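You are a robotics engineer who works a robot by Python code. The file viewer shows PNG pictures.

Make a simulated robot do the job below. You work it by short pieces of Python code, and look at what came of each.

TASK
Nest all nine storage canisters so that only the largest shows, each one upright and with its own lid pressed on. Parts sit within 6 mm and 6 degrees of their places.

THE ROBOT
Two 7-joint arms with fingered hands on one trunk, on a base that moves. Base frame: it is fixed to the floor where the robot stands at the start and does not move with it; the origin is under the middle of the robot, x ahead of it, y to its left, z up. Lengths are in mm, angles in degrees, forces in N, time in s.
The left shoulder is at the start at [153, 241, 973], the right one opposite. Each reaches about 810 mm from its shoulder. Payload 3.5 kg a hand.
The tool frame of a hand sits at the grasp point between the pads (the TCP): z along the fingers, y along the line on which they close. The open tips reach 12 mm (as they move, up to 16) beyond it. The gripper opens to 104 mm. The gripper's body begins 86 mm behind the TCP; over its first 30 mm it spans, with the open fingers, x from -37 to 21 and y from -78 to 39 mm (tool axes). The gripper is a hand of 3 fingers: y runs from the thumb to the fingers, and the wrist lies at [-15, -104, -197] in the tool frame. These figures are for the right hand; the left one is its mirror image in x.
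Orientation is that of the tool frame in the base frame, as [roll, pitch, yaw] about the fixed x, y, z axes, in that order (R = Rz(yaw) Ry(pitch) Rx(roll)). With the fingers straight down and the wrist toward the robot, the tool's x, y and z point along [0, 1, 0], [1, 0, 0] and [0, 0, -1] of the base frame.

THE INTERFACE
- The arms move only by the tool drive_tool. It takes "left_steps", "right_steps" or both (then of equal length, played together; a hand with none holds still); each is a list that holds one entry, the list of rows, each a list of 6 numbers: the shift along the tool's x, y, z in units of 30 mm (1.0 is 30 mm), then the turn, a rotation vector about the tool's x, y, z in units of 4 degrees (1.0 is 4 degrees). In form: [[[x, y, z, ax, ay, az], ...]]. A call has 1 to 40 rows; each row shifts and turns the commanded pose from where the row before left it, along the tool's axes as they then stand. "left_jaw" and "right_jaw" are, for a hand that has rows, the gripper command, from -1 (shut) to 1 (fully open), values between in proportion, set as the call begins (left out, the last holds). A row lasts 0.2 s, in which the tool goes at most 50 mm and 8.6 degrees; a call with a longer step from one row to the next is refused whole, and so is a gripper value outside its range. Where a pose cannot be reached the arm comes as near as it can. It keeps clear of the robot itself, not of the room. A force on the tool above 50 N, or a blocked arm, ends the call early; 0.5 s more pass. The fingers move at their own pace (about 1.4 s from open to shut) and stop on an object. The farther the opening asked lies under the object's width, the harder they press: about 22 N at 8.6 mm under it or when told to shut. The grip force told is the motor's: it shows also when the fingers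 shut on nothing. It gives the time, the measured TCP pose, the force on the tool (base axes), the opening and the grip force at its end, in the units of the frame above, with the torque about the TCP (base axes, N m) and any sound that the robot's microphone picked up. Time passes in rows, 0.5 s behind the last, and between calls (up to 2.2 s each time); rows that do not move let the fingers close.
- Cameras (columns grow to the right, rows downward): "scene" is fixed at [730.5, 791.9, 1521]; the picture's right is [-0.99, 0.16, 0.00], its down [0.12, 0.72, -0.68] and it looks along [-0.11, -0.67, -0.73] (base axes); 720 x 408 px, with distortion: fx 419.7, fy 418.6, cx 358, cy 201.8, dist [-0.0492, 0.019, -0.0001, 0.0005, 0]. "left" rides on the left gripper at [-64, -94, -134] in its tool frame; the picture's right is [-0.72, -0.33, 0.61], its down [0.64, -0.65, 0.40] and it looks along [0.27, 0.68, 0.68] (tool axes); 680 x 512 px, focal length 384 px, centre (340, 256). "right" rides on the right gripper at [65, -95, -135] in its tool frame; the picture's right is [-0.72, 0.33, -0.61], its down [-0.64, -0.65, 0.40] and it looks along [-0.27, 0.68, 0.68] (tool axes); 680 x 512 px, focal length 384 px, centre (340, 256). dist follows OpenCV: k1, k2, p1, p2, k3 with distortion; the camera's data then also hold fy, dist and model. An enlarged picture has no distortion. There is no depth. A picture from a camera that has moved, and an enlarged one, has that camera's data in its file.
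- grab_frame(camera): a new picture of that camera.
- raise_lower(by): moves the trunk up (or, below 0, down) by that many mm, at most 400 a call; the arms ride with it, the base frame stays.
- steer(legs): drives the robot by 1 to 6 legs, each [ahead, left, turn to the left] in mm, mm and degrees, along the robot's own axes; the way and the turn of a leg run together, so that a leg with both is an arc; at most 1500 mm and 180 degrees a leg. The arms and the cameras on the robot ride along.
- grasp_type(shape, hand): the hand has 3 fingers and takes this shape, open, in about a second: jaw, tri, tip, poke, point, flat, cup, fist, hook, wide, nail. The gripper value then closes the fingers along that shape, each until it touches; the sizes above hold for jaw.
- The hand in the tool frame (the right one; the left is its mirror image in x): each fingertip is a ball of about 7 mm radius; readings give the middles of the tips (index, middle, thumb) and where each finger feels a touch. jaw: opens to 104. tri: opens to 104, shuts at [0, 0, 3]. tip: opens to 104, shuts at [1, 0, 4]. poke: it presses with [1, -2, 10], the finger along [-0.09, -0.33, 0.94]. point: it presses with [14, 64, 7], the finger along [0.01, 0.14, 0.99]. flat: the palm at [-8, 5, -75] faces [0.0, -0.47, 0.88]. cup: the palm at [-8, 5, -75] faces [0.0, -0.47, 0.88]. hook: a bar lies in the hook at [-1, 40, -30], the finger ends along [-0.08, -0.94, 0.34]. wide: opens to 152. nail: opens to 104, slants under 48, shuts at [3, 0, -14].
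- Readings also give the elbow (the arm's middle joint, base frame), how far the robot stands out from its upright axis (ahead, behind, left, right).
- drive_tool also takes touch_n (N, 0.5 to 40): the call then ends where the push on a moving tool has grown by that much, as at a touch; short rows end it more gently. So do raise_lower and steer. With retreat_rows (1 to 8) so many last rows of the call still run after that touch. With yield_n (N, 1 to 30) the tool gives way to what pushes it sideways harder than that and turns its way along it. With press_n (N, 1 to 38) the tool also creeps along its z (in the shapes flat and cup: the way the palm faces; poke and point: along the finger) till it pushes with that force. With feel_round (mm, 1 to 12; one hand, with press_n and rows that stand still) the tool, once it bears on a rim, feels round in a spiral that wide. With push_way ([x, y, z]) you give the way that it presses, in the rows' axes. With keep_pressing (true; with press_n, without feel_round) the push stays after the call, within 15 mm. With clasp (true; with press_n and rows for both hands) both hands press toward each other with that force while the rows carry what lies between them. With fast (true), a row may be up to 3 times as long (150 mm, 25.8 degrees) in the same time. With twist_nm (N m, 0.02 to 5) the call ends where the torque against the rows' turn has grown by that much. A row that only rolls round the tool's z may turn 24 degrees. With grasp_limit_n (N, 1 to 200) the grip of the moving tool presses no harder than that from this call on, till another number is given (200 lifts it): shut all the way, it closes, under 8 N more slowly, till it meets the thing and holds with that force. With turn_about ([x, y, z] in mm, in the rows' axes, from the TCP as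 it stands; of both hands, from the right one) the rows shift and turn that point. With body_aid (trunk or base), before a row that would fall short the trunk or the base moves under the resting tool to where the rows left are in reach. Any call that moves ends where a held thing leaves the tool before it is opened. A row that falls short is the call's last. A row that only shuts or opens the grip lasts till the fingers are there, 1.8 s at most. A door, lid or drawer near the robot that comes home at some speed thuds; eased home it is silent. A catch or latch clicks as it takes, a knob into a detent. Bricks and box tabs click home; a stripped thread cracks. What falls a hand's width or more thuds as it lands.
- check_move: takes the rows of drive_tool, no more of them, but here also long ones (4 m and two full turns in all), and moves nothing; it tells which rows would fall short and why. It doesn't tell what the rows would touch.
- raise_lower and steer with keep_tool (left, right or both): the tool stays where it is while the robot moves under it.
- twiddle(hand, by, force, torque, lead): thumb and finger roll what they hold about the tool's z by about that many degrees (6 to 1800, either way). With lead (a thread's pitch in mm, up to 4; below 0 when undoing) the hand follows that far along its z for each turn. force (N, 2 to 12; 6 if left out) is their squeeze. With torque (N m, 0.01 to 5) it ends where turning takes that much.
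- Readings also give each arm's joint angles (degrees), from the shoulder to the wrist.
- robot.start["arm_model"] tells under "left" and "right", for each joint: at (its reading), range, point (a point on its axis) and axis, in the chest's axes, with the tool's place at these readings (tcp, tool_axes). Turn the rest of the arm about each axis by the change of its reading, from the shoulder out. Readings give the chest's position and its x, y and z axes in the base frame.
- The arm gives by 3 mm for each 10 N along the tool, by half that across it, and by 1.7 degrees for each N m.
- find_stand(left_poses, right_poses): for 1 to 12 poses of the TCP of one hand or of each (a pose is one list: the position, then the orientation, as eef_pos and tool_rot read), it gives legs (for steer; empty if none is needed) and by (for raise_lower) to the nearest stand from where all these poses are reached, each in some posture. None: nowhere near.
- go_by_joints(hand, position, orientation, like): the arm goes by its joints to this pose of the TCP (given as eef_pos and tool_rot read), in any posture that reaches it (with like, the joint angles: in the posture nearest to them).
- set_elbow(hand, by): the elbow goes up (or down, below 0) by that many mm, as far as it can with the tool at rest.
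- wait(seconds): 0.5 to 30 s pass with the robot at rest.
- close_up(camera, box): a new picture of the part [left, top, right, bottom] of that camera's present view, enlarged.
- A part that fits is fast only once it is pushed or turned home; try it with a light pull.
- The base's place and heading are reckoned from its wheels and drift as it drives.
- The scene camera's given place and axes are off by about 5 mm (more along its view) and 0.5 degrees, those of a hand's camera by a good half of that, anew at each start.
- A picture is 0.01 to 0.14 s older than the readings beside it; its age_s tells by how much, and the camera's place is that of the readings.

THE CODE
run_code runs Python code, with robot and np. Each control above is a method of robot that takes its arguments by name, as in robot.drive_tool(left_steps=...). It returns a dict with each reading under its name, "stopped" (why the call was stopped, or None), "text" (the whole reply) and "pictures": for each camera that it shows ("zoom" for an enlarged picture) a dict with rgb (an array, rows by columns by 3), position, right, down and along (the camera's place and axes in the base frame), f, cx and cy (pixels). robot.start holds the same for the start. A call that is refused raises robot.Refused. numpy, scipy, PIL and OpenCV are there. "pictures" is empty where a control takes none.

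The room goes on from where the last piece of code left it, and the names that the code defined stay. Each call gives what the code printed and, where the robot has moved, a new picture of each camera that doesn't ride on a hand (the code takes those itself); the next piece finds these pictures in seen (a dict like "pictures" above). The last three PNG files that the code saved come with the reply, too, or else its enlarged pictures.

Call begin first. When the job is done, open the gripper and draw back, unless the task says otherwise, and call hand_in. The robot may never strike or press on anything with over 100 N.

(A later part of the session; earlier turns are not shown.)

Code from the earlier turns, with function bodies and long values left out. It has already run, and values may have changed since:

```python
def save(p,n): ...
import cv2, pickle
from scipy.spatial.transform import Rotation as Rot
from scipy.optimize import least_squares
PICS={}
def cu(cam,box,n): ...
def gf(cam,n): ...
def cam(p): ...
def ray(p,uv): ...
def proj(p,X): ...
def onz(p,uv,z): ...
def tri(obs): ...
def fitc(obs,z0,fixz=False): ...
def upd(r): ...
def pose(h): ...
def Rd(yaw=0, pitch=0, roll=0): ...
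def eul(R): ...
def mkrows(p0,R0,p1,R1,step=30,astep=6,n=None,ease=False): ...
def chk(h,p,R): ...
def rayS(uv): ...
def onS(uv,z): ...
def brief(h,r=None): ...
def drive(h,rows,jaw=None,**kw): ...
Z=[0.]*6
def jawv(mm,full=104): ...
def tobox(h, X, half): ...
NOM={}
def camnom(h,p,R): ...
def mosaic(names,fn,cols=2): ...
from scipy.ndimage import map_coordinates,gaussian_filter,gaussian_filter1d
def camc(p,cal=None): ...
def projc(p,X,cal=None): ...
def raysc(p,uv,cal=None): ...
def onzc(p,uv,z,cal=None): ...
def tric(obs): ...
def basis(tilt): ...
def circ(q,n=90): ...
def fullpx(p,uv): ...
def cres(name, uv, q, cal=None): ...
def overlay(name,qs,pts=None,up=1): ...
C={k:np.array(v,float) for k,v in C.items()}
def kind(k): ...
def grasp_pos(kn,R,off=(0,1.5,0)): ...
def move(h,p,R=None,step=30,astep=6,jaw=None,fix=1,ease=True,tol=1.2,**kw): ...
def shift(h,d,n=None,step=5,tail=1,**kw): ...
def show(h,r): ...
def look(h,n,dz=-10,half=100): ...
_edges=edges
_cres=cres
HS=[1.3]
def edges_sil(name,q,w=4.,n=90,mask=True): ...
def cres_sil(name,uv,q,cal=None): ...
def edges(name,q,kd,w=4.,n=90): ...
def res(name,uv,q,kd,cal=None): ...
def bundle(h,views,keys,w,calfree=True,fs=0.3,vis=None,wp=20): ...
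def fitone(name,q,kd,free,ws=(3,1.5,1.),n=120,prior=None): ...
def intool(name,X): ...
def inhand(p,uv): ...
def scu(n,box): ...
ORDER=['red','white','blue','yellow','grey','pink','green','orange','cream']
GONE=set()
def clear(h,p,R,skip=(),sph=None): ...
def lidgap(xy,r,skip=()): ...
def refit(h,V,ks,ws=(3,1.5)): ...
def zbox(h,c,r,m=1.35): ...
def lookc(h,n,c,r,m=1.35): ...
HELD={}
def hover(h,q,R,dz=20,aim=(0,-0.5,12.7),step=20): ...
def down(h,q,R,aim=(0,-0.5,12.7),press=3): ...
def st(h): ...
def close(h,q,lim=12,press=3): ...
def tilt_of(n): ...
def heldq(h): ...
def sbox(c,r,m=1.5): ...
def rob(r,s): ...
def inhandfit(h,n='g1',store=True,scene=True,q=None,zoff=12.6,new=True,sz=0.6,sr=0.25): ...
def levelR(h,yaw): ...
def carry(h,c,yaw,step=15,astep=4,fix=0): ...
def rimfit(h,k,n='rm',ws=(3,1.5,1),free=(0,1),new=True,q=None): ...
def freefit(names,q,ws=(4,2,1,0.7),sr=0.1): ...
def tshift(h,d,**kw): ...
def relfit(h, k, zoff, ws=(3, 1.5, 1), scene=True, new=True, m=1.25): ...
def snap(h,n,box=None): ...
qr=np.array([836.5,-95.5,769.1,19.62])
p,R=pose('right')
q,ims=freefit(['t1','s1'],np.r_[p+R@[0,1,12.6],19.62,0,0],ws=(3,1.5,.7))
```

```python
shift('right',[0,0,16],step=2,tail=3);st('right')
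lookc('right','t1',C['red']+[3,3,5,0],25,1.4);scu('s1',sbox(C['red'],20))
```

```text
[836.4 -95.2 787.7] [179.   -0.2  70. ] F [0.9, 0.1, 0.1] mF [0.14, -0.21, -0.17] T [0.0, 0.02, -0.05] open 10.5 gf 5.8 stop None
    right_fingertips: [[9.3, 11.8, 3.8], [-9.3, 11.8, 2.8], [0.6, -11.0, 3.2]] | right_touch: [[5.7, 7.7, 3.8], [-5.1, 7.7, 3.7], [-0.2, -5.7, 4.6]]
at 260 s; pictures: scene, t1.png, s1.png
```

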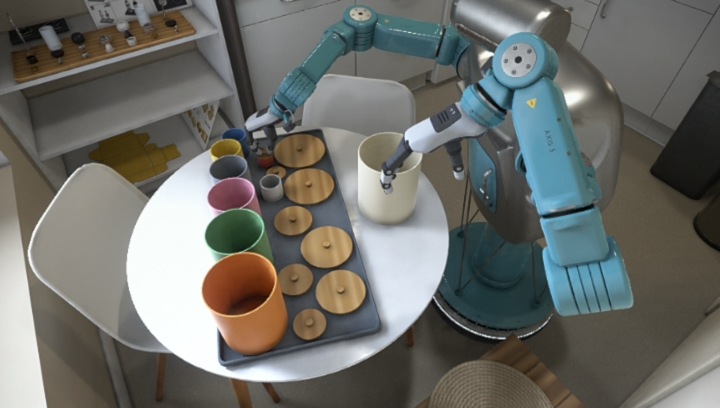

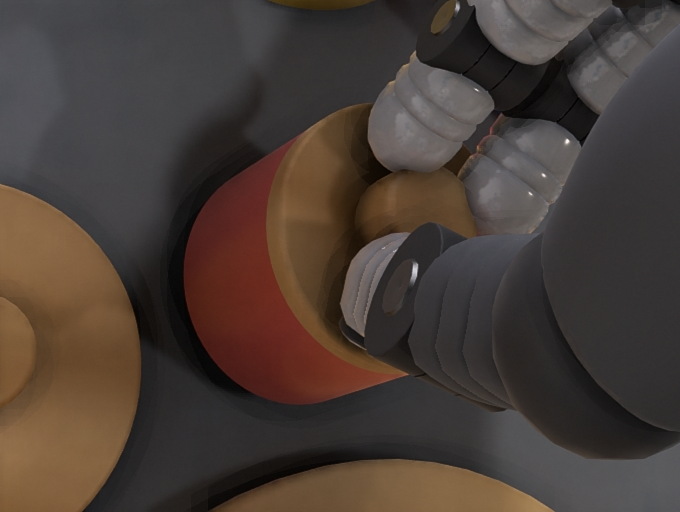

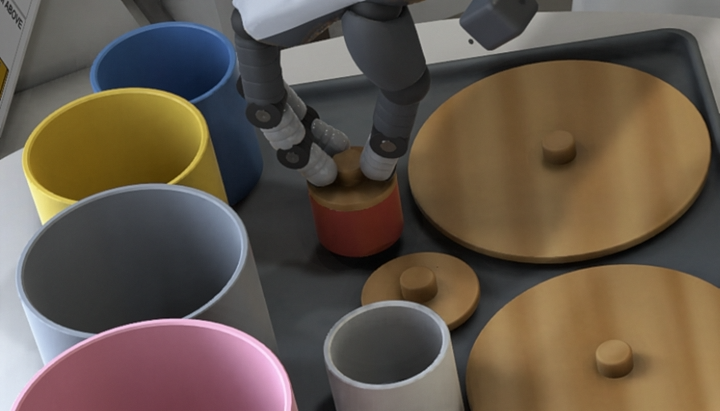

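```python
bx=zbox('right',C['red']+[3,3,5,0],25,1.4)
snap('right','t1',bx)
upd(robot.wait(seconds=20));st('right')
snap('right','t2',bx)
a=PICS['t1']['rgb'].astype(float);b=PICS['t2']['rgb'].astype(float)
mosaic(['t2',np.clip(128+2*(a-b),0,255)],'m.png')
```

```text
[836.5 -94.8 787.3] [179.   -0.1  70. ] F [-0.2, -0.8, -0.5] mF [0.03, -0.04, -0.27] T [0.01, 0.0, -0.02] open 10.4 gf 6.1 stop None
    right_fingertips: [[9.3, 11.8, 3.8], [-9.1, 12.3, 3.8], [0.7, -11.0, 2.0]] | right_touch: [[5.8, 7.3, 4.7], [-5.5, 7.9, 3.9], [0.9, -5.9, 3.4]]
at 280 s; pictures: scene, t1.png, t2.png, m.png
```

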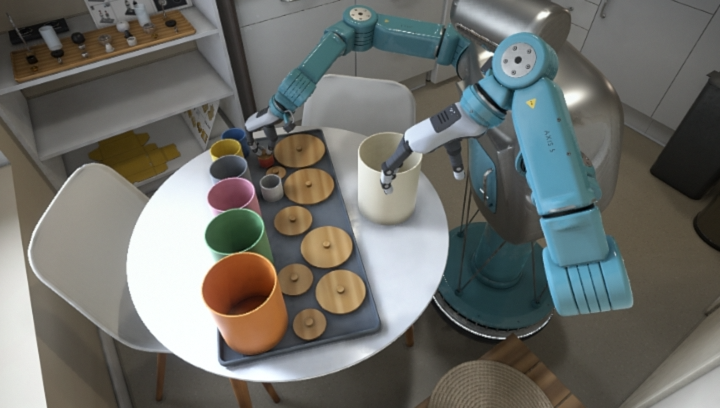

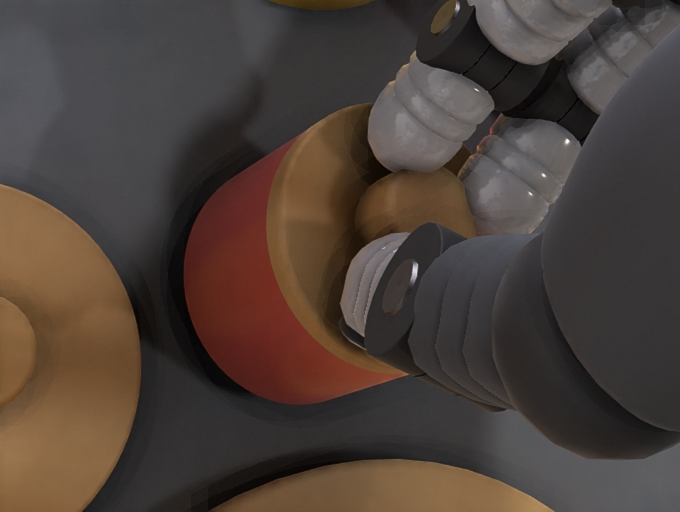

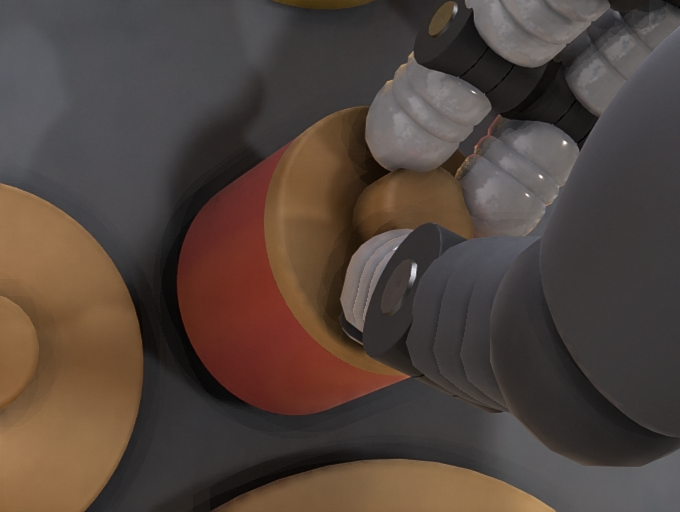

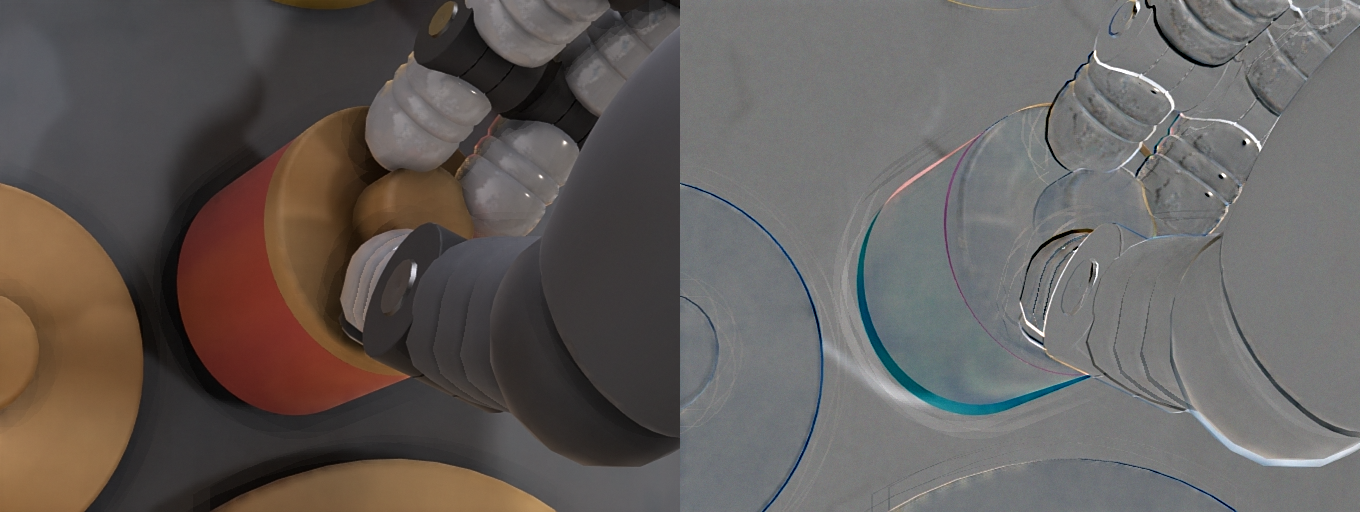

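```python
ZT=738.3
RO={k:19.62+6.46*i for i,k in enumerate(ORDER)}
HT={k:28.8+17.95*i for i,k in enumerate(ORDER)}
def cyl_res(name,uv,x,H):
    # x: lid mid x,y,z, r, tilt; H: lid mid down to the bottom circle
    o,d=raysc(name,uv);d=d/np.linalg.norm(d,axis=1)[:,None];a=basis(x[4:6])[:,2];c=np.array(x[:3])
    m=np.cross(d,a);mn=np.linalg.norm(m,axis=1);dist=abs((m@(o-c)))/mn
    w=o-c;b=d@a;t=((w@a)-b*(d@w))/(1-b*b)
    top=_cres(name,uv,np.r_[c+a*HS[0],x[3:6]]);bot=_cres(name,uv,np.r_[c-a*H,x[3:6]])
    return np.where(t>HS[0],top,np.where(t<-H,bot,dist-x[3]))
def cyl_outline(name,x,H,n=200):
    a=basis(x[4:6])[:,2];c=np.array(x[:3])
    P=np.vstack([projc(name,circ(np.r_[c+a*HS[0],x[3:6]],180)),projc(name,circ(np.r_[c-a*H,x[3:6]],180))]).astype(np.float32)
    hl=cv2.convexHull(P)[:,0].astype(float);hl=np.vstack([hl,hl[:1]]);s=np.r_[0,np.cumsum(np.linalg.norm(np.diff(hl,axis=0),axis=1))]
    u=np.linspace(0,s[-1],n,endpoint=False);return np.c_[np.interp(u,s,hl[:,0]),np.interp(u,s,hl[:,1])]
def search(name,uv,wp,mask=False,thr=0.02,lw=0.25):
    p=PICS[name];im=np.asarray(p['rgb'],float);Hh,W=im.shape[:2]
    t=np.roll(uv,-1,0)-np.roll(uv,1,0);nr=np.c_[t[:,1],-t[:,0]];nr/=np.linalg.norm(nr,axis=1)[:,None]
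    if np.mean(np.sum(nr*(uv-uv.mean(0)),1))<0:nr=-nr
    s=np.arange(-wp-4,wp+4.01,0.25);L=np.log(gaussian_filter(im,(0.6,0.6,0))+15);m=inhand(p,uv) if mask else np.zeros(len(uv),bool);out=[];col=[]
    for i in range(len(uv)):
        if m[i]:continue
        P=uv[i]+s[:,None]*nr[i]
        if P.min()<2 or P[:,0].max()>W-3 or P[:,1].max()>Hh-3:continue
        tt=np.array([-nr[i,1],nr[i,0]])
        v=np.array([np.mean([map_coordinates(L[...,c],[P[:,1]-0.5+k*tt[1],P[:,0]-0.5+k*tt[0]],order=1) for k in(-1,0,1)],0) for c in range(3)])
        g=gaussian_filter1d(v,2.5,order=1,axis=1)*4;gm=g.mean(0);gg=np.sqrt(((g-gm)**2).sum(0)+lw*gm**2)
        gg=np.where(abs(s)<=wp,gg,0);j=np.argmax(gg)
        if gg[j]>thr and abs(s[j])<wp-0.3:out.append(P[j]);col.append(v[:,max(0,j-14):max(1,j-6)].mean(1))
    return np.array(out).reshape(-1,2),np.array(col).reshape(-1,3)
def scale(name,c):
    o,R=camc(name);return PICS[name]['f']/((np.array(c[:3])-o)@R[2])
def cbox(h,x,H,extra=None):
    a=basis(x[4:6])[:,2];bs=[zbox(h,x[:3],x[3],1.15),zbox(h,x[:3]-a*H,x[3],1.15)]
    if extra is not None:bs.append(zbox(h,extra,extra[3]+3,1.1))
    bs=np.array(bs);return [float(v) for v in(*bs[:,:2].min(0),*bs[:,2:].max(0))]
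def draw(name,sets):
    im=np.asarray(PICS[name]['rgb']).astype('uint8').copy()
    for pts,col in sets:
        for u in pts:
            if abs(u).max()<5000:cv2.circle(im,(int((u[0]-.5)*16),int((u[1]-.5)*16)),11,col,-1,cv2.LINE_AA,4)
    return im
def canfit(h,k,zoff=None,into=None,new=True,ws=(4,2,1,.7),sz=.6,hq=None,st_=4):
    hq=heldq(h) if hq is None else hq;H0=HT[k]+2-1.;rq=None if into is None else C[into].copy();names=['ca','cs']
    if new:
        snap(h,'ca',cbox(h,hq,H0,rq));c=hq[:3]-[0,0,H0/2+(0 if rq is None else 8)];scu('cs',sbox(c,max(hq[3]+8,H0*.8)))
    p,R=PICS['ca']['tool'];x=np.r_[hq[[0,1,2,4,5]],H0,np.zeros(3),np.zeros(3) if rq is None else rq[:3]];x0=x.copy()
    if zoff is None:zoff=HELD[h]['off'][2]
    def L(x,v):return np.r_[x[:3]+(x[6:9] if v=='cs' else 0),RO[k],x[3:5]]
    def M(x,v):return np.r_[x[9:12]+(x[6:9] if v=='cs' else 0),rq[3]]
    for w in ws:
        E=[]
        for v in names:
            ww=w if v=='ca' else max(w,1.3)
            a,_=search(v,cyl_outline(v,L(x,v),x[5]),max(2,ww*scale(v,x)),mask=True)
            b=np.zeros((0,2))
            if rq is not None:
                b=_edges(v,M(x,v),'rim',min(ww,2.),160)
                if len(b):b=b[cyl_res(v,b,L(x,v),x[5])>1.2]
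            E.append((v,a,b))
        def f(x):
            r=[]
            for v,a,b in E:
                sg=.4 if v=='ca' else .8
                if len(a):r.append(rob(cyl_res(v,a,L(x,v),x[5]),.12*max(1,w))/sg)
                if len(b):r.append(rob(_cres(v,b,M(x,v)),.15*max(1,w))/(sg*1.5))
            return np.r_[np.concatenate(r),((R.T@(x[:3]-p))[2]-zoff)/sz,(x[3:5]-hq[4:6])/st_,(x[5]-H0)/3,x[6:9]/1.,(x[9:12]-x0[9:12])/[1.5,1.5,.6]]
        x=least_squares(f,x).x
    q=L(x,'ca');a=basis(x[3:5])[:,2];bot=x[:3]-a*(HT[k]+2)
    HELD[h]=dict(off=R.T@(x[:3]-p),n=R.T@a,r=RO[k])
    print('can',q,'H',round(x[5]-H0,1),'off',HELD[h]['off'],'bot',bot,[(len(a_),len(b),round(float(np.median(abs(cyl_res(v,a_,L(x,v),x[5])))),2) if len(a_) else None) for v,a_,b in E],'sc',x[6:9])
    d=None
    if rq is not None:d=bot-x[9:12];print('  bottom-rim',d,'top-rim',x[:2]-x[9:11],'rim vs map',x[9:12]-rq[:3])
    ims=[draw(v,[(cyl_outline(v,L(x,v),x[5],80),(0,255,0)),(a_,(255,0,255)),(b,(0,255,255))]+([(projc(v,circ(M(x,v),50)),(0,255,0))] if rq is not None else [])) for v,a_,b in E]
    return d,ims
p,R=pose('right');HELD['right']=dict(off=np.array([0,1.,12.6]),n=R.T@[0,0,1.],r=19.62)
d,ims=canfit('right','red');mosaic(ims,'m.png')
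```

```text
can [839.28 -94.83 774.94  19.62  -0.85   1.04] H -0.7 off [ 0.65  1.19 12.63] bot [838.72 -95.28 744.15] [(100, 0, 0.02), (176, 0, 0.06)] sc [-0.35  0.16 -0.22]
at 280 s; pictures: ca.png, cs.png, m.png
```

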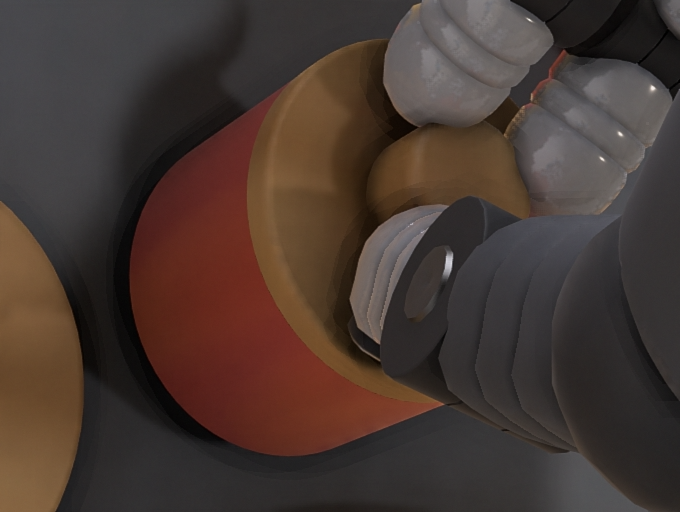

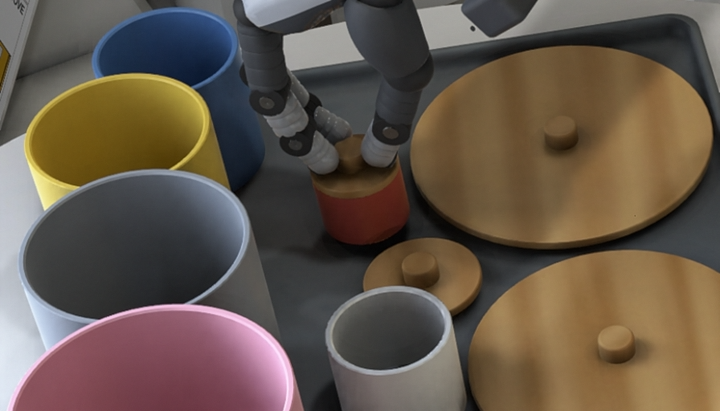

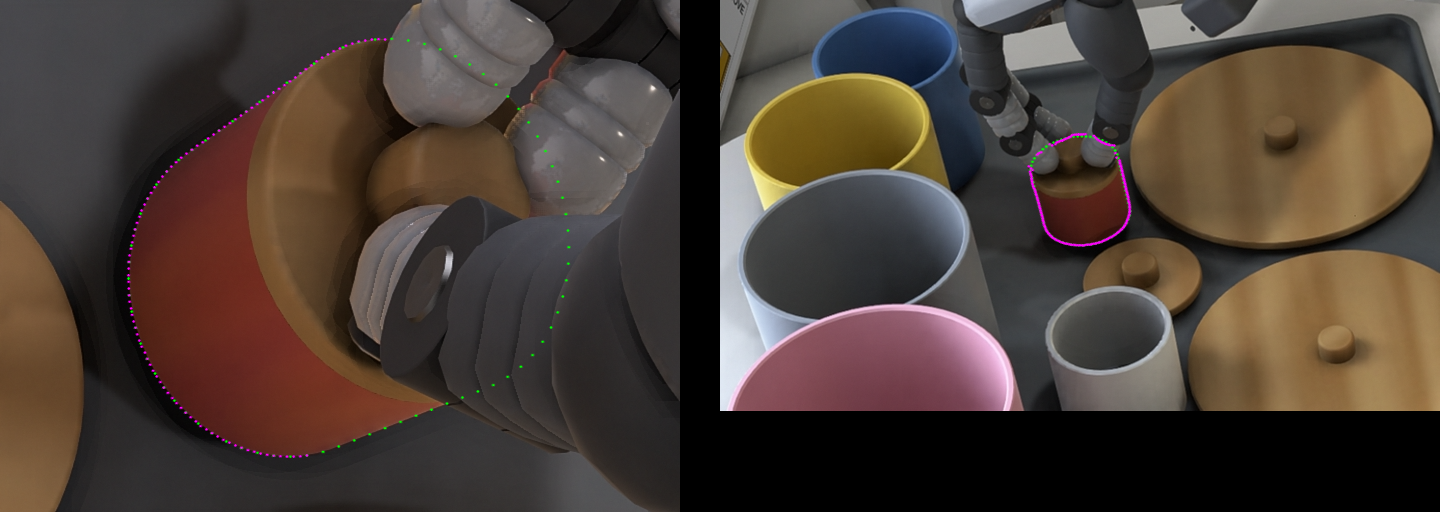

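```python
GONE|={'red','Ltiny'}
q=heldq('right')
carry('right',[832,-90,832],-15,step=12)
carry('right',[*C['white'][:2],C['white'][2]+12+31],58,step=15,astep=6);drive('right',[Z]*1);st('right')
d,ims=canfit('right','red',into='white');mosaic(ims,'m.png')
```

```text
[824.6  21.7 840.9] [178.5  -1.2 148.1] F [-0.7, -0.1, 0.0] mF [-0.31, 0.2, -0.25] T [-0.02, -0.02, -0.04] open 11.9 gf 6.4 stop None
    right_fingertips: [[8.8, 12.4, 3.5], [-8.8, 12.1, 3.2], [0.1, -12.0, 1.8]] | right_touch: [[5.5, 8.2, 3.1], [-4.6, 8.2, 4.3], [0.6, -6.0, 3.4]]
can [825.61  23.7  827.95  19.62   0.73  -1.76] H 0.3 off [ 0.32  1.95 12.68] bot [826.55  24.09 797.16] [(98, 63, 0.06), (169, 100, 0.15)] sc [-0.36 -0.25  0.32]
  bottom-rim [ 0.84  0.51 12.04] top-rim [-0.1   0.12] rim vs map [-0.46  0.49  0.4 ]
at 287 s; pictures: scene, ca.png, cs.png, m.png
```

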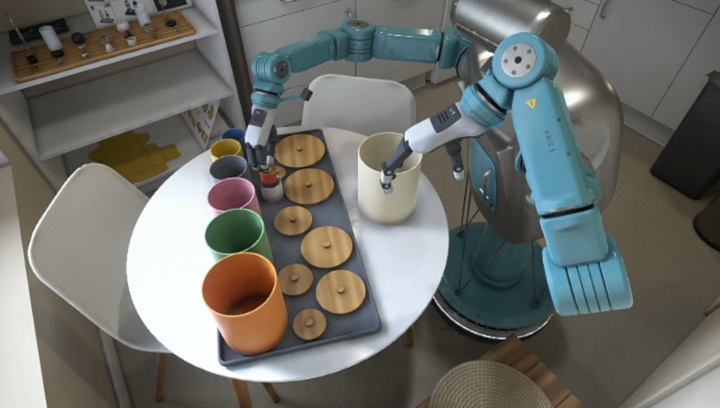

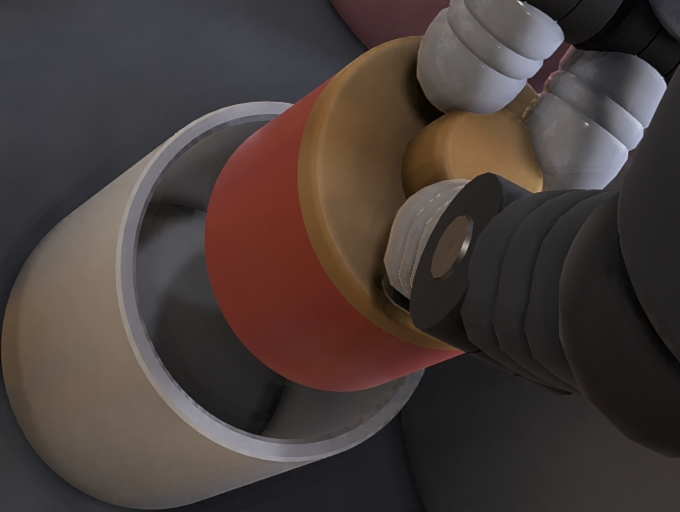

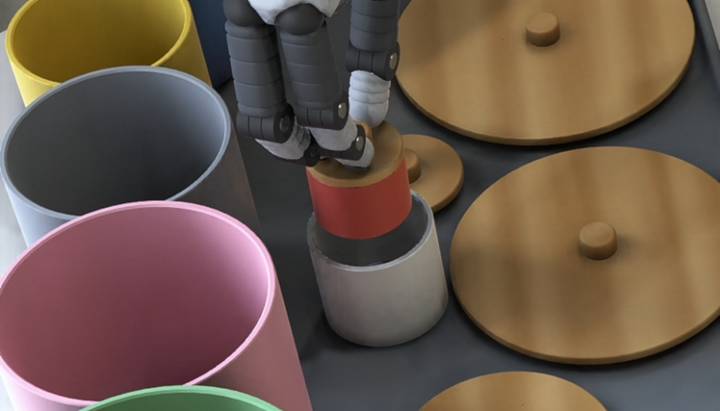

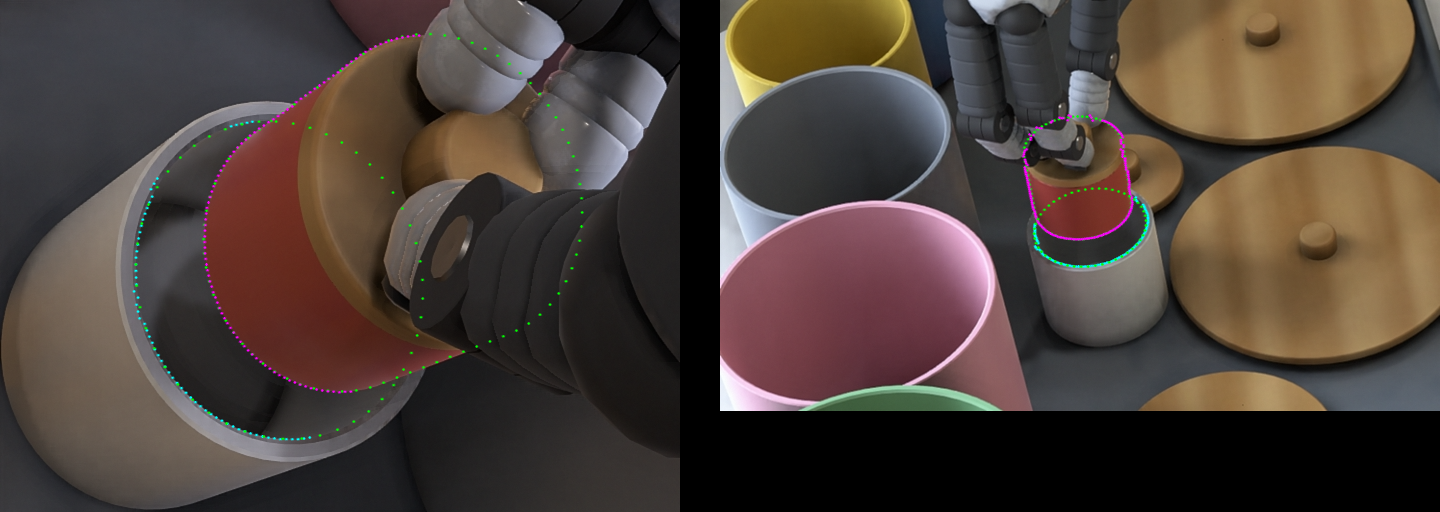

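```python
def relevel(h,dxyz,**kw):
    # level the held thing about its lid centre, and shift that centre
    p,R=pose(h);H=HELD[h];n=R@H['n'];ax=np.cross(n,[0,0,1.]);s=np.linalg.norm(ax)
    R1=Rot.from_rotvec(ax/max(s,1e-9)*np.arcsin(s)).as_matrix()@R
    p1=p+R@H['off']+np.array(dxyz,float)-R1@H['off']
    return drive(h,mkrows(p,R,p1,R1,step=kw.pop('step',4),astep=1.5)+[Z]*kw.pop('tail',1),**kw)
relevel('right',[0.1,-0.1,-6],tail=0)
r=shift('right',[0,0,-53],step=3,touch_n=2);st('right')
lookc('right','t1',C['white'],28,1.3);scu('s1',sbox(C['white'],20));print(heldq('right'))
```

```text
[825.8  22.4 787.6] [179.7  -2.3 148. ] F [-0.2, -0.2, -0.5] mF [-0.31, 0.2, -0.25] T [0.01, -0.01, -0.03] open 9.1 gf 5.7 stop stopped in row 18 (right hand): the force on the tool changed by as much as was asked; the commanded pose now lies on the row's line, as far along as the tool got
    right_fingertips: [[7.8, 10.7, 3.8], [-7.5, 11.9, 3.5], [-0.9, -12.5, 3.5]] | right_touch: [[4.7, 7.9, 3.3], [-5.2, 9.3, 4.3], [-0.2, -5.5, 3.4]] | stopped in row 18 (right hand): the force on the tool changed by as much as was asked; the commanded pose now lies on the row's line, as far along as the tool got
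[826.17  24.55 774.95  19.62   0.26  -0.13]
at 292 s; pictures: scene, t1.png, s1.png
```

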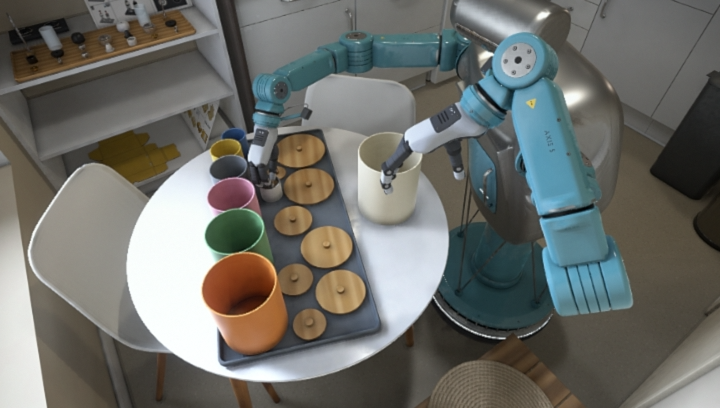

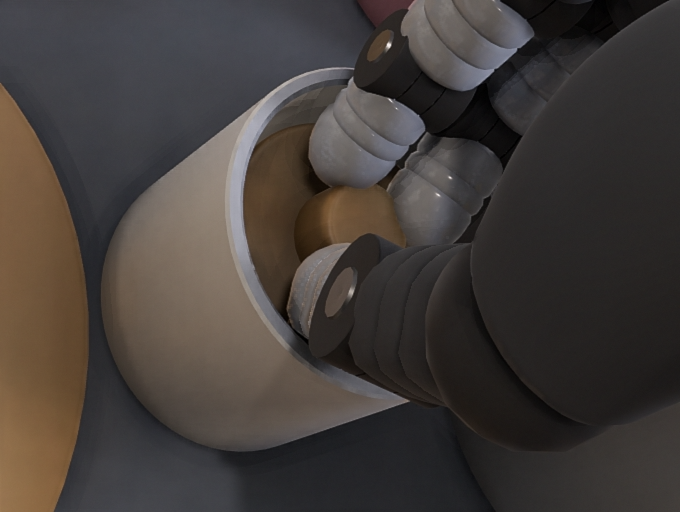

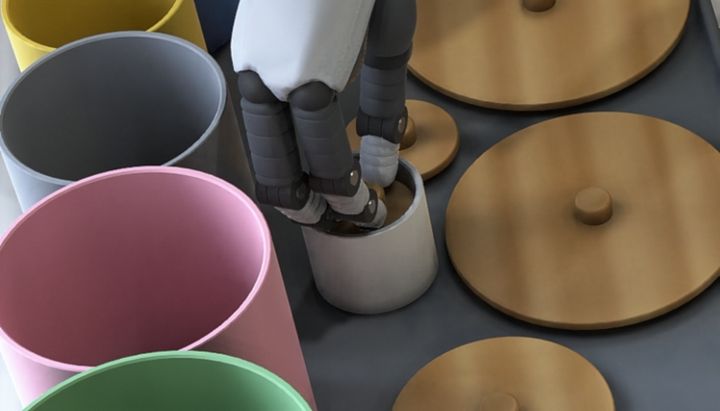

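```python
shift('right',[0,0,1.5],n=1,tail=0)
r=drive('right',[Z]*5,jawv(17));st('right')
shift('right',[0,0,12],step=2,tail=0);st('right')
shift('right',[0,0,25],step=8,tail=1);st('right');HELD.pop('right',None)
lookc('right','t1',C['white'],28,1.3);scu('s1',sbox(C['white'],20))
```

```text
[825.3  20.9 790.1] [179.7  -2.3 148. ] F [0.0, -0.1, 0.9] mF [0.18, 0.0, 0.91] T [0.0, 0.02, 0.0] open 18.0 gf 3.1 stop None
    right_fingertips: [[7.5, 14.2, 4.4], [-8.7, 13.3, 2.6], [0.3, -14.9, 1.8]] | right_touch: [-, -, [3.2, -21.5, 6.4]]
  [825.1  20.9 790.2] [179.6  -2.2 148. ] F [0.4, -0.3, 2.9] mF [0.18, 0.0, 0.91] T [0.0, -0.02, 0.01] open 17.7 gf 0.1 stop stopped in row 2 (right hand): the held thing left the tool; the commanded pose is now the measured one
    right_fingertips: [[9.7, 15.3, 4.4], [-8.9, 14.9, 2.6], [0.3, -14.9, 1.8]] | right_touch: [[14.6, 19.7, 7.5], [-10.2, 23.7, 5.9], [4.0, -21.9, 6.7]] | stopped in row 2 (right hand): the held thing left the tool; the commanded pose is now the measured one
  [824.4  21.5 814. ] [179.7  -2.3 148.1] F [0.4, 0.7, 0.5] mF [0.18, 0.0, 0.91] T [-0.01, 0.01, 0.03] open 14.9 gf 0.0 stop None
    right_fingertips: [[8.9, 16.0, 4.5], [-8.6, 15.5, 4.3], [0.8, -16.1, 3.4]]
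at 296 s; pictures: scene, t1.png, s1.png
```

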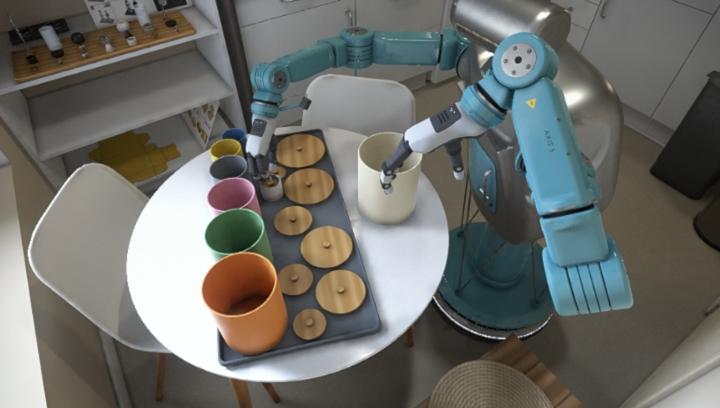

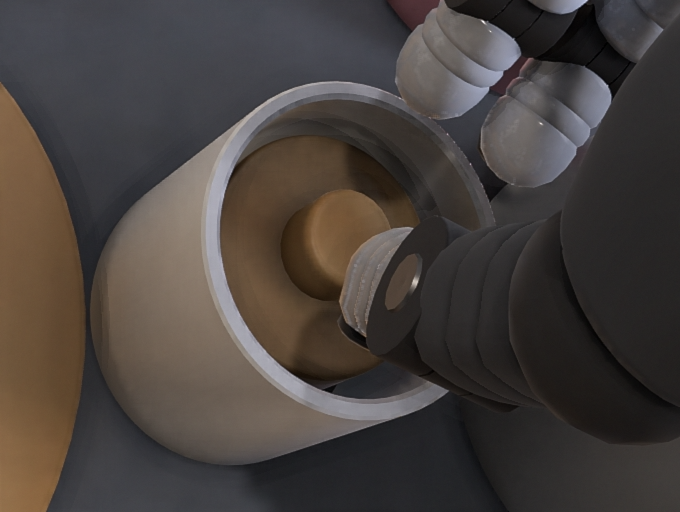

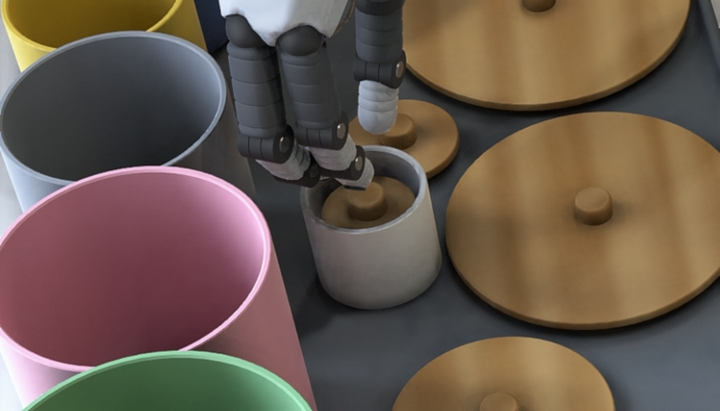

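```python
def view_pose(c,dist,yaw,pitch,u=(200,230),h='right'):
    R=Rd(yaw,pitch);uu=u if h=='right' else (680-u[0],u[1])
    d=np.array([(uu[0]-340)/383.7,(uu[1]-256)/383.7,1]);d/=np.linalg.norm(d);dw=R@NOM[h][1].T@d
    return np.array(c[:3])-dw*dist-R@NOM[h][0],R,dw
def nestfit(h,k,scene=True,new=True):
    # k: outer canister; its inner neighbour's lid is seen inside
    ki=ORDER[ORDER.index(k)-1];rq=C[k].copy();lq=np.r_[rq[:2],rq[2]-12.9,RO[ki]];names=['na']+(['ns'] if scene else [])
    if new:
        lookc(h,'na',rq,rq[3]+3,1.2)
        if scene:scu('ns',sbox(rq,rq[3]))
    x=np.r_[lq[:3],rq[:3],0,0,0];x0=x.copy()
    def L(x,v):return np.r_[x[:3]+(x[6:9] if v=='ns' else 0),lq[3]]
    def M(x,v):return np.r_[x[3:6]+(x[6:9] if v=='ns' else 0),rq[3]]
    for w in(4,3,2,1):
        E=[]
        for v in names:
            ww=w if v=='na' else max(w,1.3)
            a=edges_sil(v,L(x,v),ww,160);b=_edges(v,M(x,v),'rim',min(ww,2.5),160)
            if len(a):a=a[_cres(v,a,M(x,v))<-1.2]
            E.append((v,a,b))
        def f(x):
            r=[]
            for v,a,b in E:
                sg=.35 if v=='na' else .8
                if len(a):r.append(rob(cres_sil(v,a,L(x,v)),.15*max(1,w))/sg)
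                if len(b):r.append(rob(_cres(v,b,M(x,v)),.15*max(1,w))/(sg*1.5))
            return np.r_[np.concatenate(r),(x[2]-x[5]+12.9)/1.,(x[:2]-x[3:5])/4,(x[3:6]-rq[:3])/[3,3,.6],x[6:9]/1.]
        x=least_squares(f,x).x
    d=x[:3]-x[3:6];print('inner-outer',d,'rim',x[3:6],'vs map',x[3:6]-rq[:3],[(len(a),len(b)) for v,a,b in E],'sc',x[6:])
    C[k][:2]=x[3:5]
    return d,[overlay(v,[L(x,v),M(x,v)],np.vstack([a,b])) for v,a,b in E]
p,R,dw=view_pose(C['white'],260,20,-20);print(p,dw,clear('right',p,R),chk('right',p,R)['text'][:60])
shift('right',[-10,-10,50],step=15,tail=0)
move('right',p,R,fix=0);drive('right',[Z]*2)
d,ims=nestfit('right','white');mosaic(ims,'m.png');NEST={'red':d}
```

```text
[829.41 -54.77 877.  ] [ 0.23  0.12 -0.97] {} every row is in reach
right fingertips at the last pose, as 
inner-outer [ -0.77   1.09 -12.24] rim [826.59  21.24 785.84] vs map [ 0.43 -1.85  1.11] [(116, 160), (75, 160)] sc [-0.27  0.29 -0.19]
at 301 s; pictures: scene, na.png, ns.png, m.png
```

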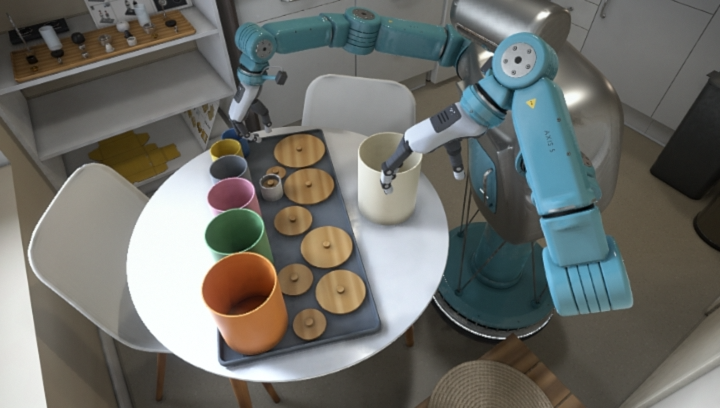

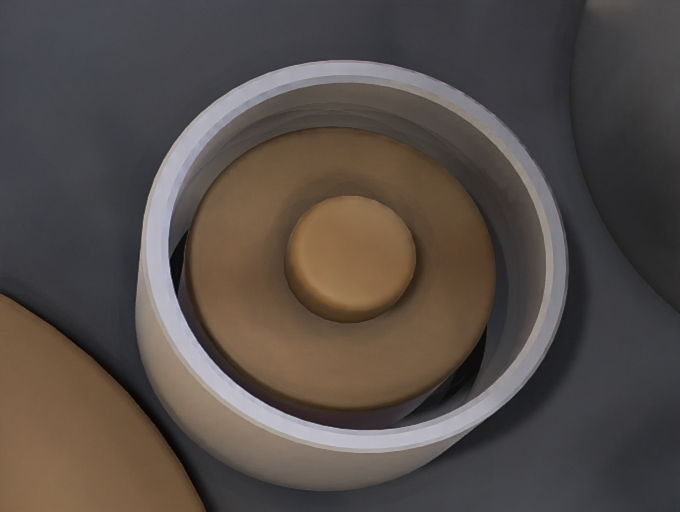

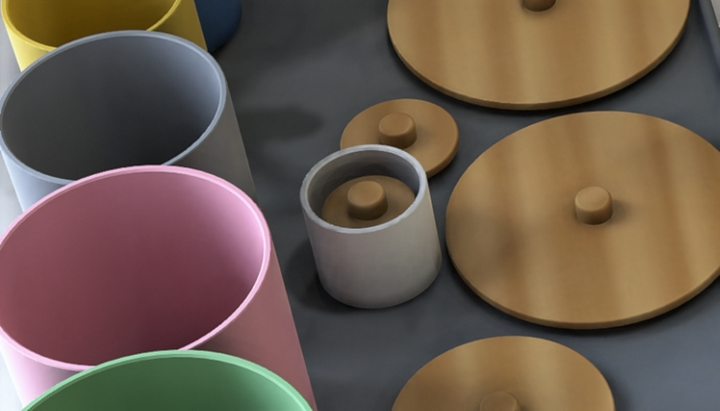

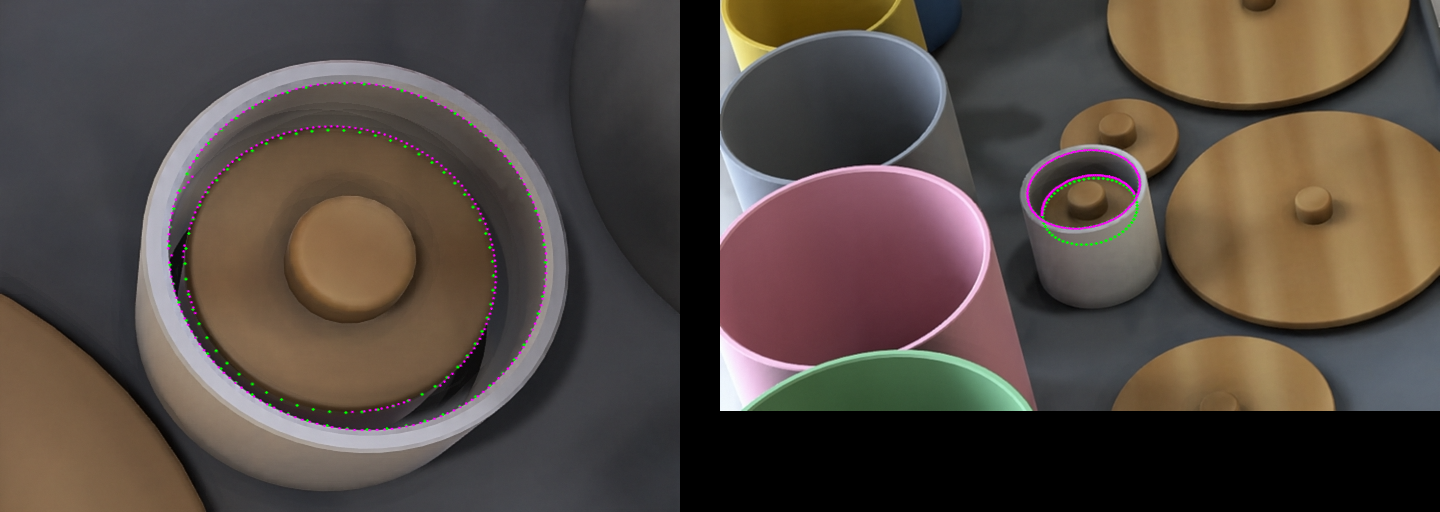

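```python
AIM=np.array([0,0.8,12.7])
def unload(h,F,extra=0):
    return shift(h,[0,0,F*0.62+extra],step=3,tail=0)
def grip_knob(h,q,yaw,lim=6,deep=8,dz=14,pitch=1.2,step=20):
    R=Rd(yaw,pitch)
    q,i0=hover(h,q,R,dz=dz,aim=AIM,step=step)
    p0,R0=PICS['h0']['tool'];d=q[:3]-R0@AIM-p0
    shift(h,[d[0],d[1],d[2]+5],step=4,tail=1)
    lookc(h,'h1',q,q[3]);q1,uv,e=fitone('h1',q,'lid',[0,1],ws=(2,1));p0,R0=PICS['h1']['tool'];d=q1[:3]-R0@AIM-p0;print('  second look',d,round(e,3))
    if np.linalg.norm(d[:2])>0.8:shift(h,[d[0]*.8,d[1]*.8,0],n=1,tail=0)
    r=shift(h,[0,0,d[2]+1],step=2,tail=0,touch_n=3)
    r=drive(h,[Z]*8,press_n=1.5);st(h)
    r=drive(h,[Z]*10,-1,grasp_limit_n=lim,press_n=1);st(h)
    if deep:r=drive(h,[Z]*8,press_n=deep);st(h)
    p,R=pose(h);HELD[h]=dict(off=np.array([0,1.,12.6]),n=R.T@[0,0,1.],r=q[3])
    return q
drive('right',[Z]*4,jawv(20));st('right')
C['Lsmall'][3]=RO['white']
for y in(0,10,20,30):print(y,clear('right',C['Lsmall'][:3]-Rd(y,1)@AIM,Rd(y,1)))
move('right',[812,-52,830],Rd(10,1),fix=0)
q=grip_knob('right',C['Lsmall'],10)
unload('right',8,7);drive('right',[Z]*2);st('right')
ims=inhandfit('right',sr=.1);mosaic(ims,'m.png')
```

```text
[829.6 -55.8 876.5] [-160.    -0.3  109.9] F [0.1, -0.7, 0.4] mF [-0.07, 0.15, 0.15] T [-0.02, -0.01, -0.01] open 17.1 gf 0.1 stop None
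    right_fingertips: [[9.0, 17.1, 4.8], [-8.2, 16.6, 4.1], [-0.9, -18.0, 3.1]]
0 {}
10 {'white': 20.8}
20 {'white': 15.8}
30 {'white': 11.2, 'grey': 24.9}
seen [813.18 -47.95 744.66  26.08] 69 0.085 shift [-1.98  0.21]
  second look [-0.17 -0.7  -5.31] 0.025
  [812.1 -46.3 757.5] [178.9   0.2 100.2] F [-0.6, -1.0, 0.7] mF [-0.31, -0.13, 0.88] T [0.0, 0.02, 0.0] open 19.9 gf 0.1 stop None
    right_fingertips: [[9.0, 17.1, 4.8], [-8.2, 16.6, 4.1], [-0.9, -18.0, 3.1]] | right_touch: [-, -, [3.2, -21.4, 11.9]]
  [811.9 -46.2 757.7] [179.    0.3 100.2] F [0.2, 0.0, 1.1] mF [0.09, 0.02, 1.29] T [0.01, 0.03, -0.05] open 7.5 gf 4.4 stop None
    right_fingertips: [[9.3, 8.0, 3.6], [-8.9, 11.2, 4.1], [-0.6, -13.1, 3.4]] | right_touch: [[4.5, 5.0, 3.5], [-6.3, 6.9, 3.8], [0.5, -9.7, 5.4]]
  [811.8 -45.8 757.5] [179.    0.2 100.1] F [-1.3, -0.7, 7.0] mF [-1.1, -0.72, 7.15] T [0.0, 0.11, -0.01] open 7.5 gf 5.8 stop None
    right_fingertips: [[8.2, 7.6, 3.8], [-8.9, 11.2, 4.1], [-0.8, -12.8, 3.2]] | right_touch: [[4.4, 4.6, 4.1], [-6.1, 7.3, 3.9], [1.0, -11.8, 7.6]]
  [813.5 -47.6 766. ] [179.    0.3 100.2] F [0.0, 0.0, 0.2] mF [-0.24, 0.09, -0.51] T [0.02, 0.0, 0.01] open 8.6 gf 4.3 stop None
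    right_fingertips: [[7.7, 8.2, 2.8], [-9.0, 12.4, 4.4], [-2.0, -12.9, 4.1]] | right_touch: [[3.7, 5.0, 4.3], [-5.6, 6.9, 5.3], [-2.8, -7.7, 4.8]]
held [813.49 -48.19 753.09  26.05   2.72   0.2 ] [95, 74] 0.03 off [-1.58 -0.18 12.9 ] sc [ 0.18  0.2  -0.18]
at 315 s; pictures: scene, g1.png, g1s.png, m.png
```

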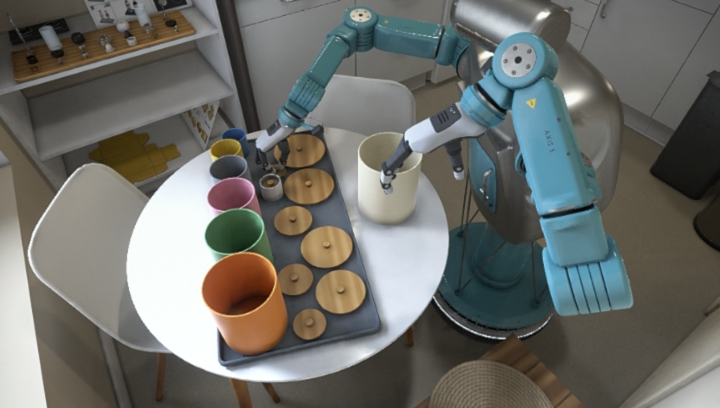

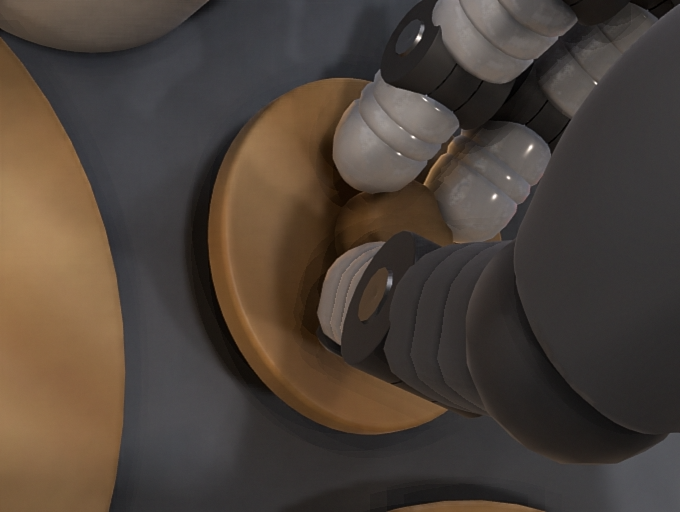

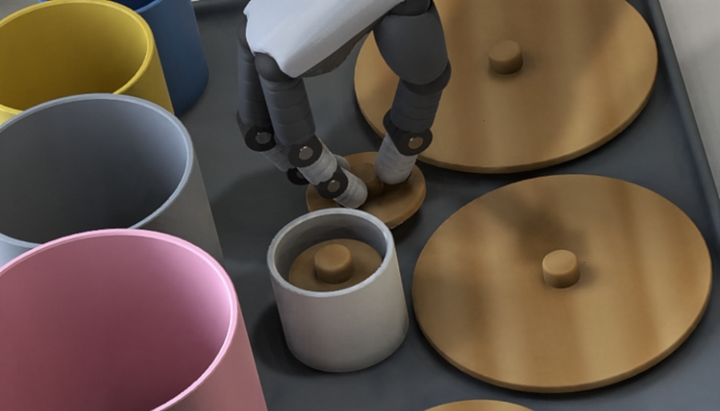

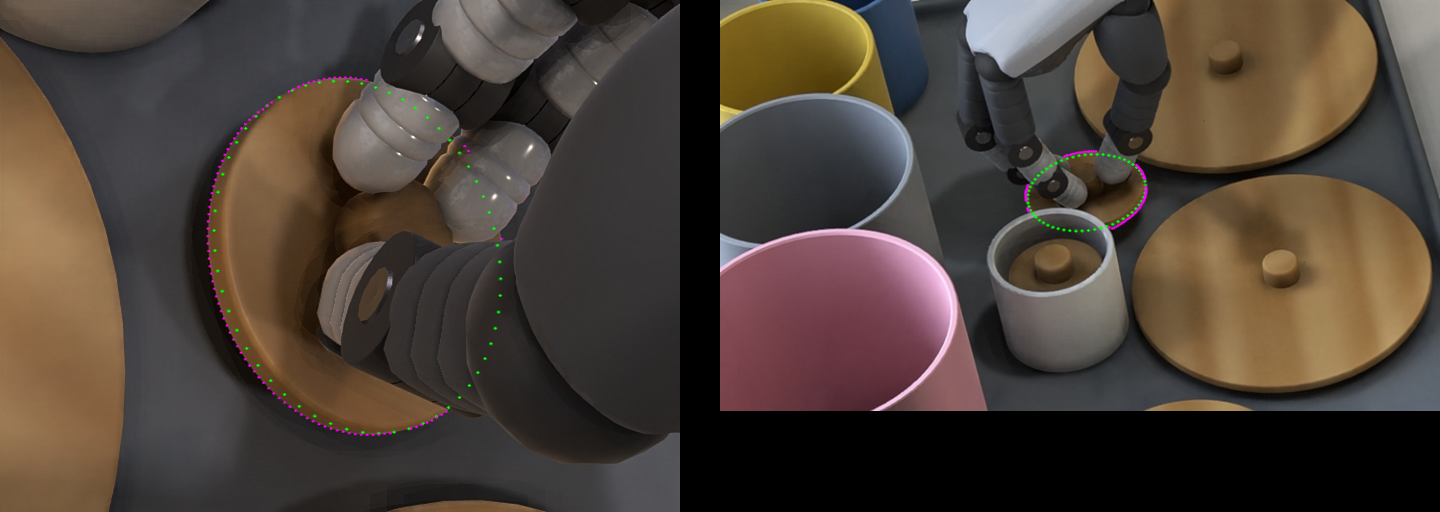

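```python
upd(robot.wait(seconds=6));st('right')
ims=inhandfit('right',sr=.1,sz=2);mosaic(ims,'m.png')
```

```text
[813.5 -47.6 765.8] [179.    0.3 100.2] F [-0.6, -0.2, -0.1] mF [-0.03, -0.07, -0.03] T [0.01, -0.02, 0.0] open 8.7 gf 4.4 stop None
    right_fingertips: [[9.0, 8.6, 4.1], [-8.9, 11.6, 4.4], [1.6, -14.2, 3.4]] | right_touch: [[4.7, 5.2, 3.9], [-6.3, 7.1, 4.4], [-0.7, -7.0, 3.9]]
held [813.38 -48.02 752.6   26.08  -0.91   0.58] [94, 73] 0.013 off [-1.34 -0.22 13.17] sc [ 0.02  0.05 -0.02]
at 321 s; pictures: scene, g1.png, g1s.png, m.png
```

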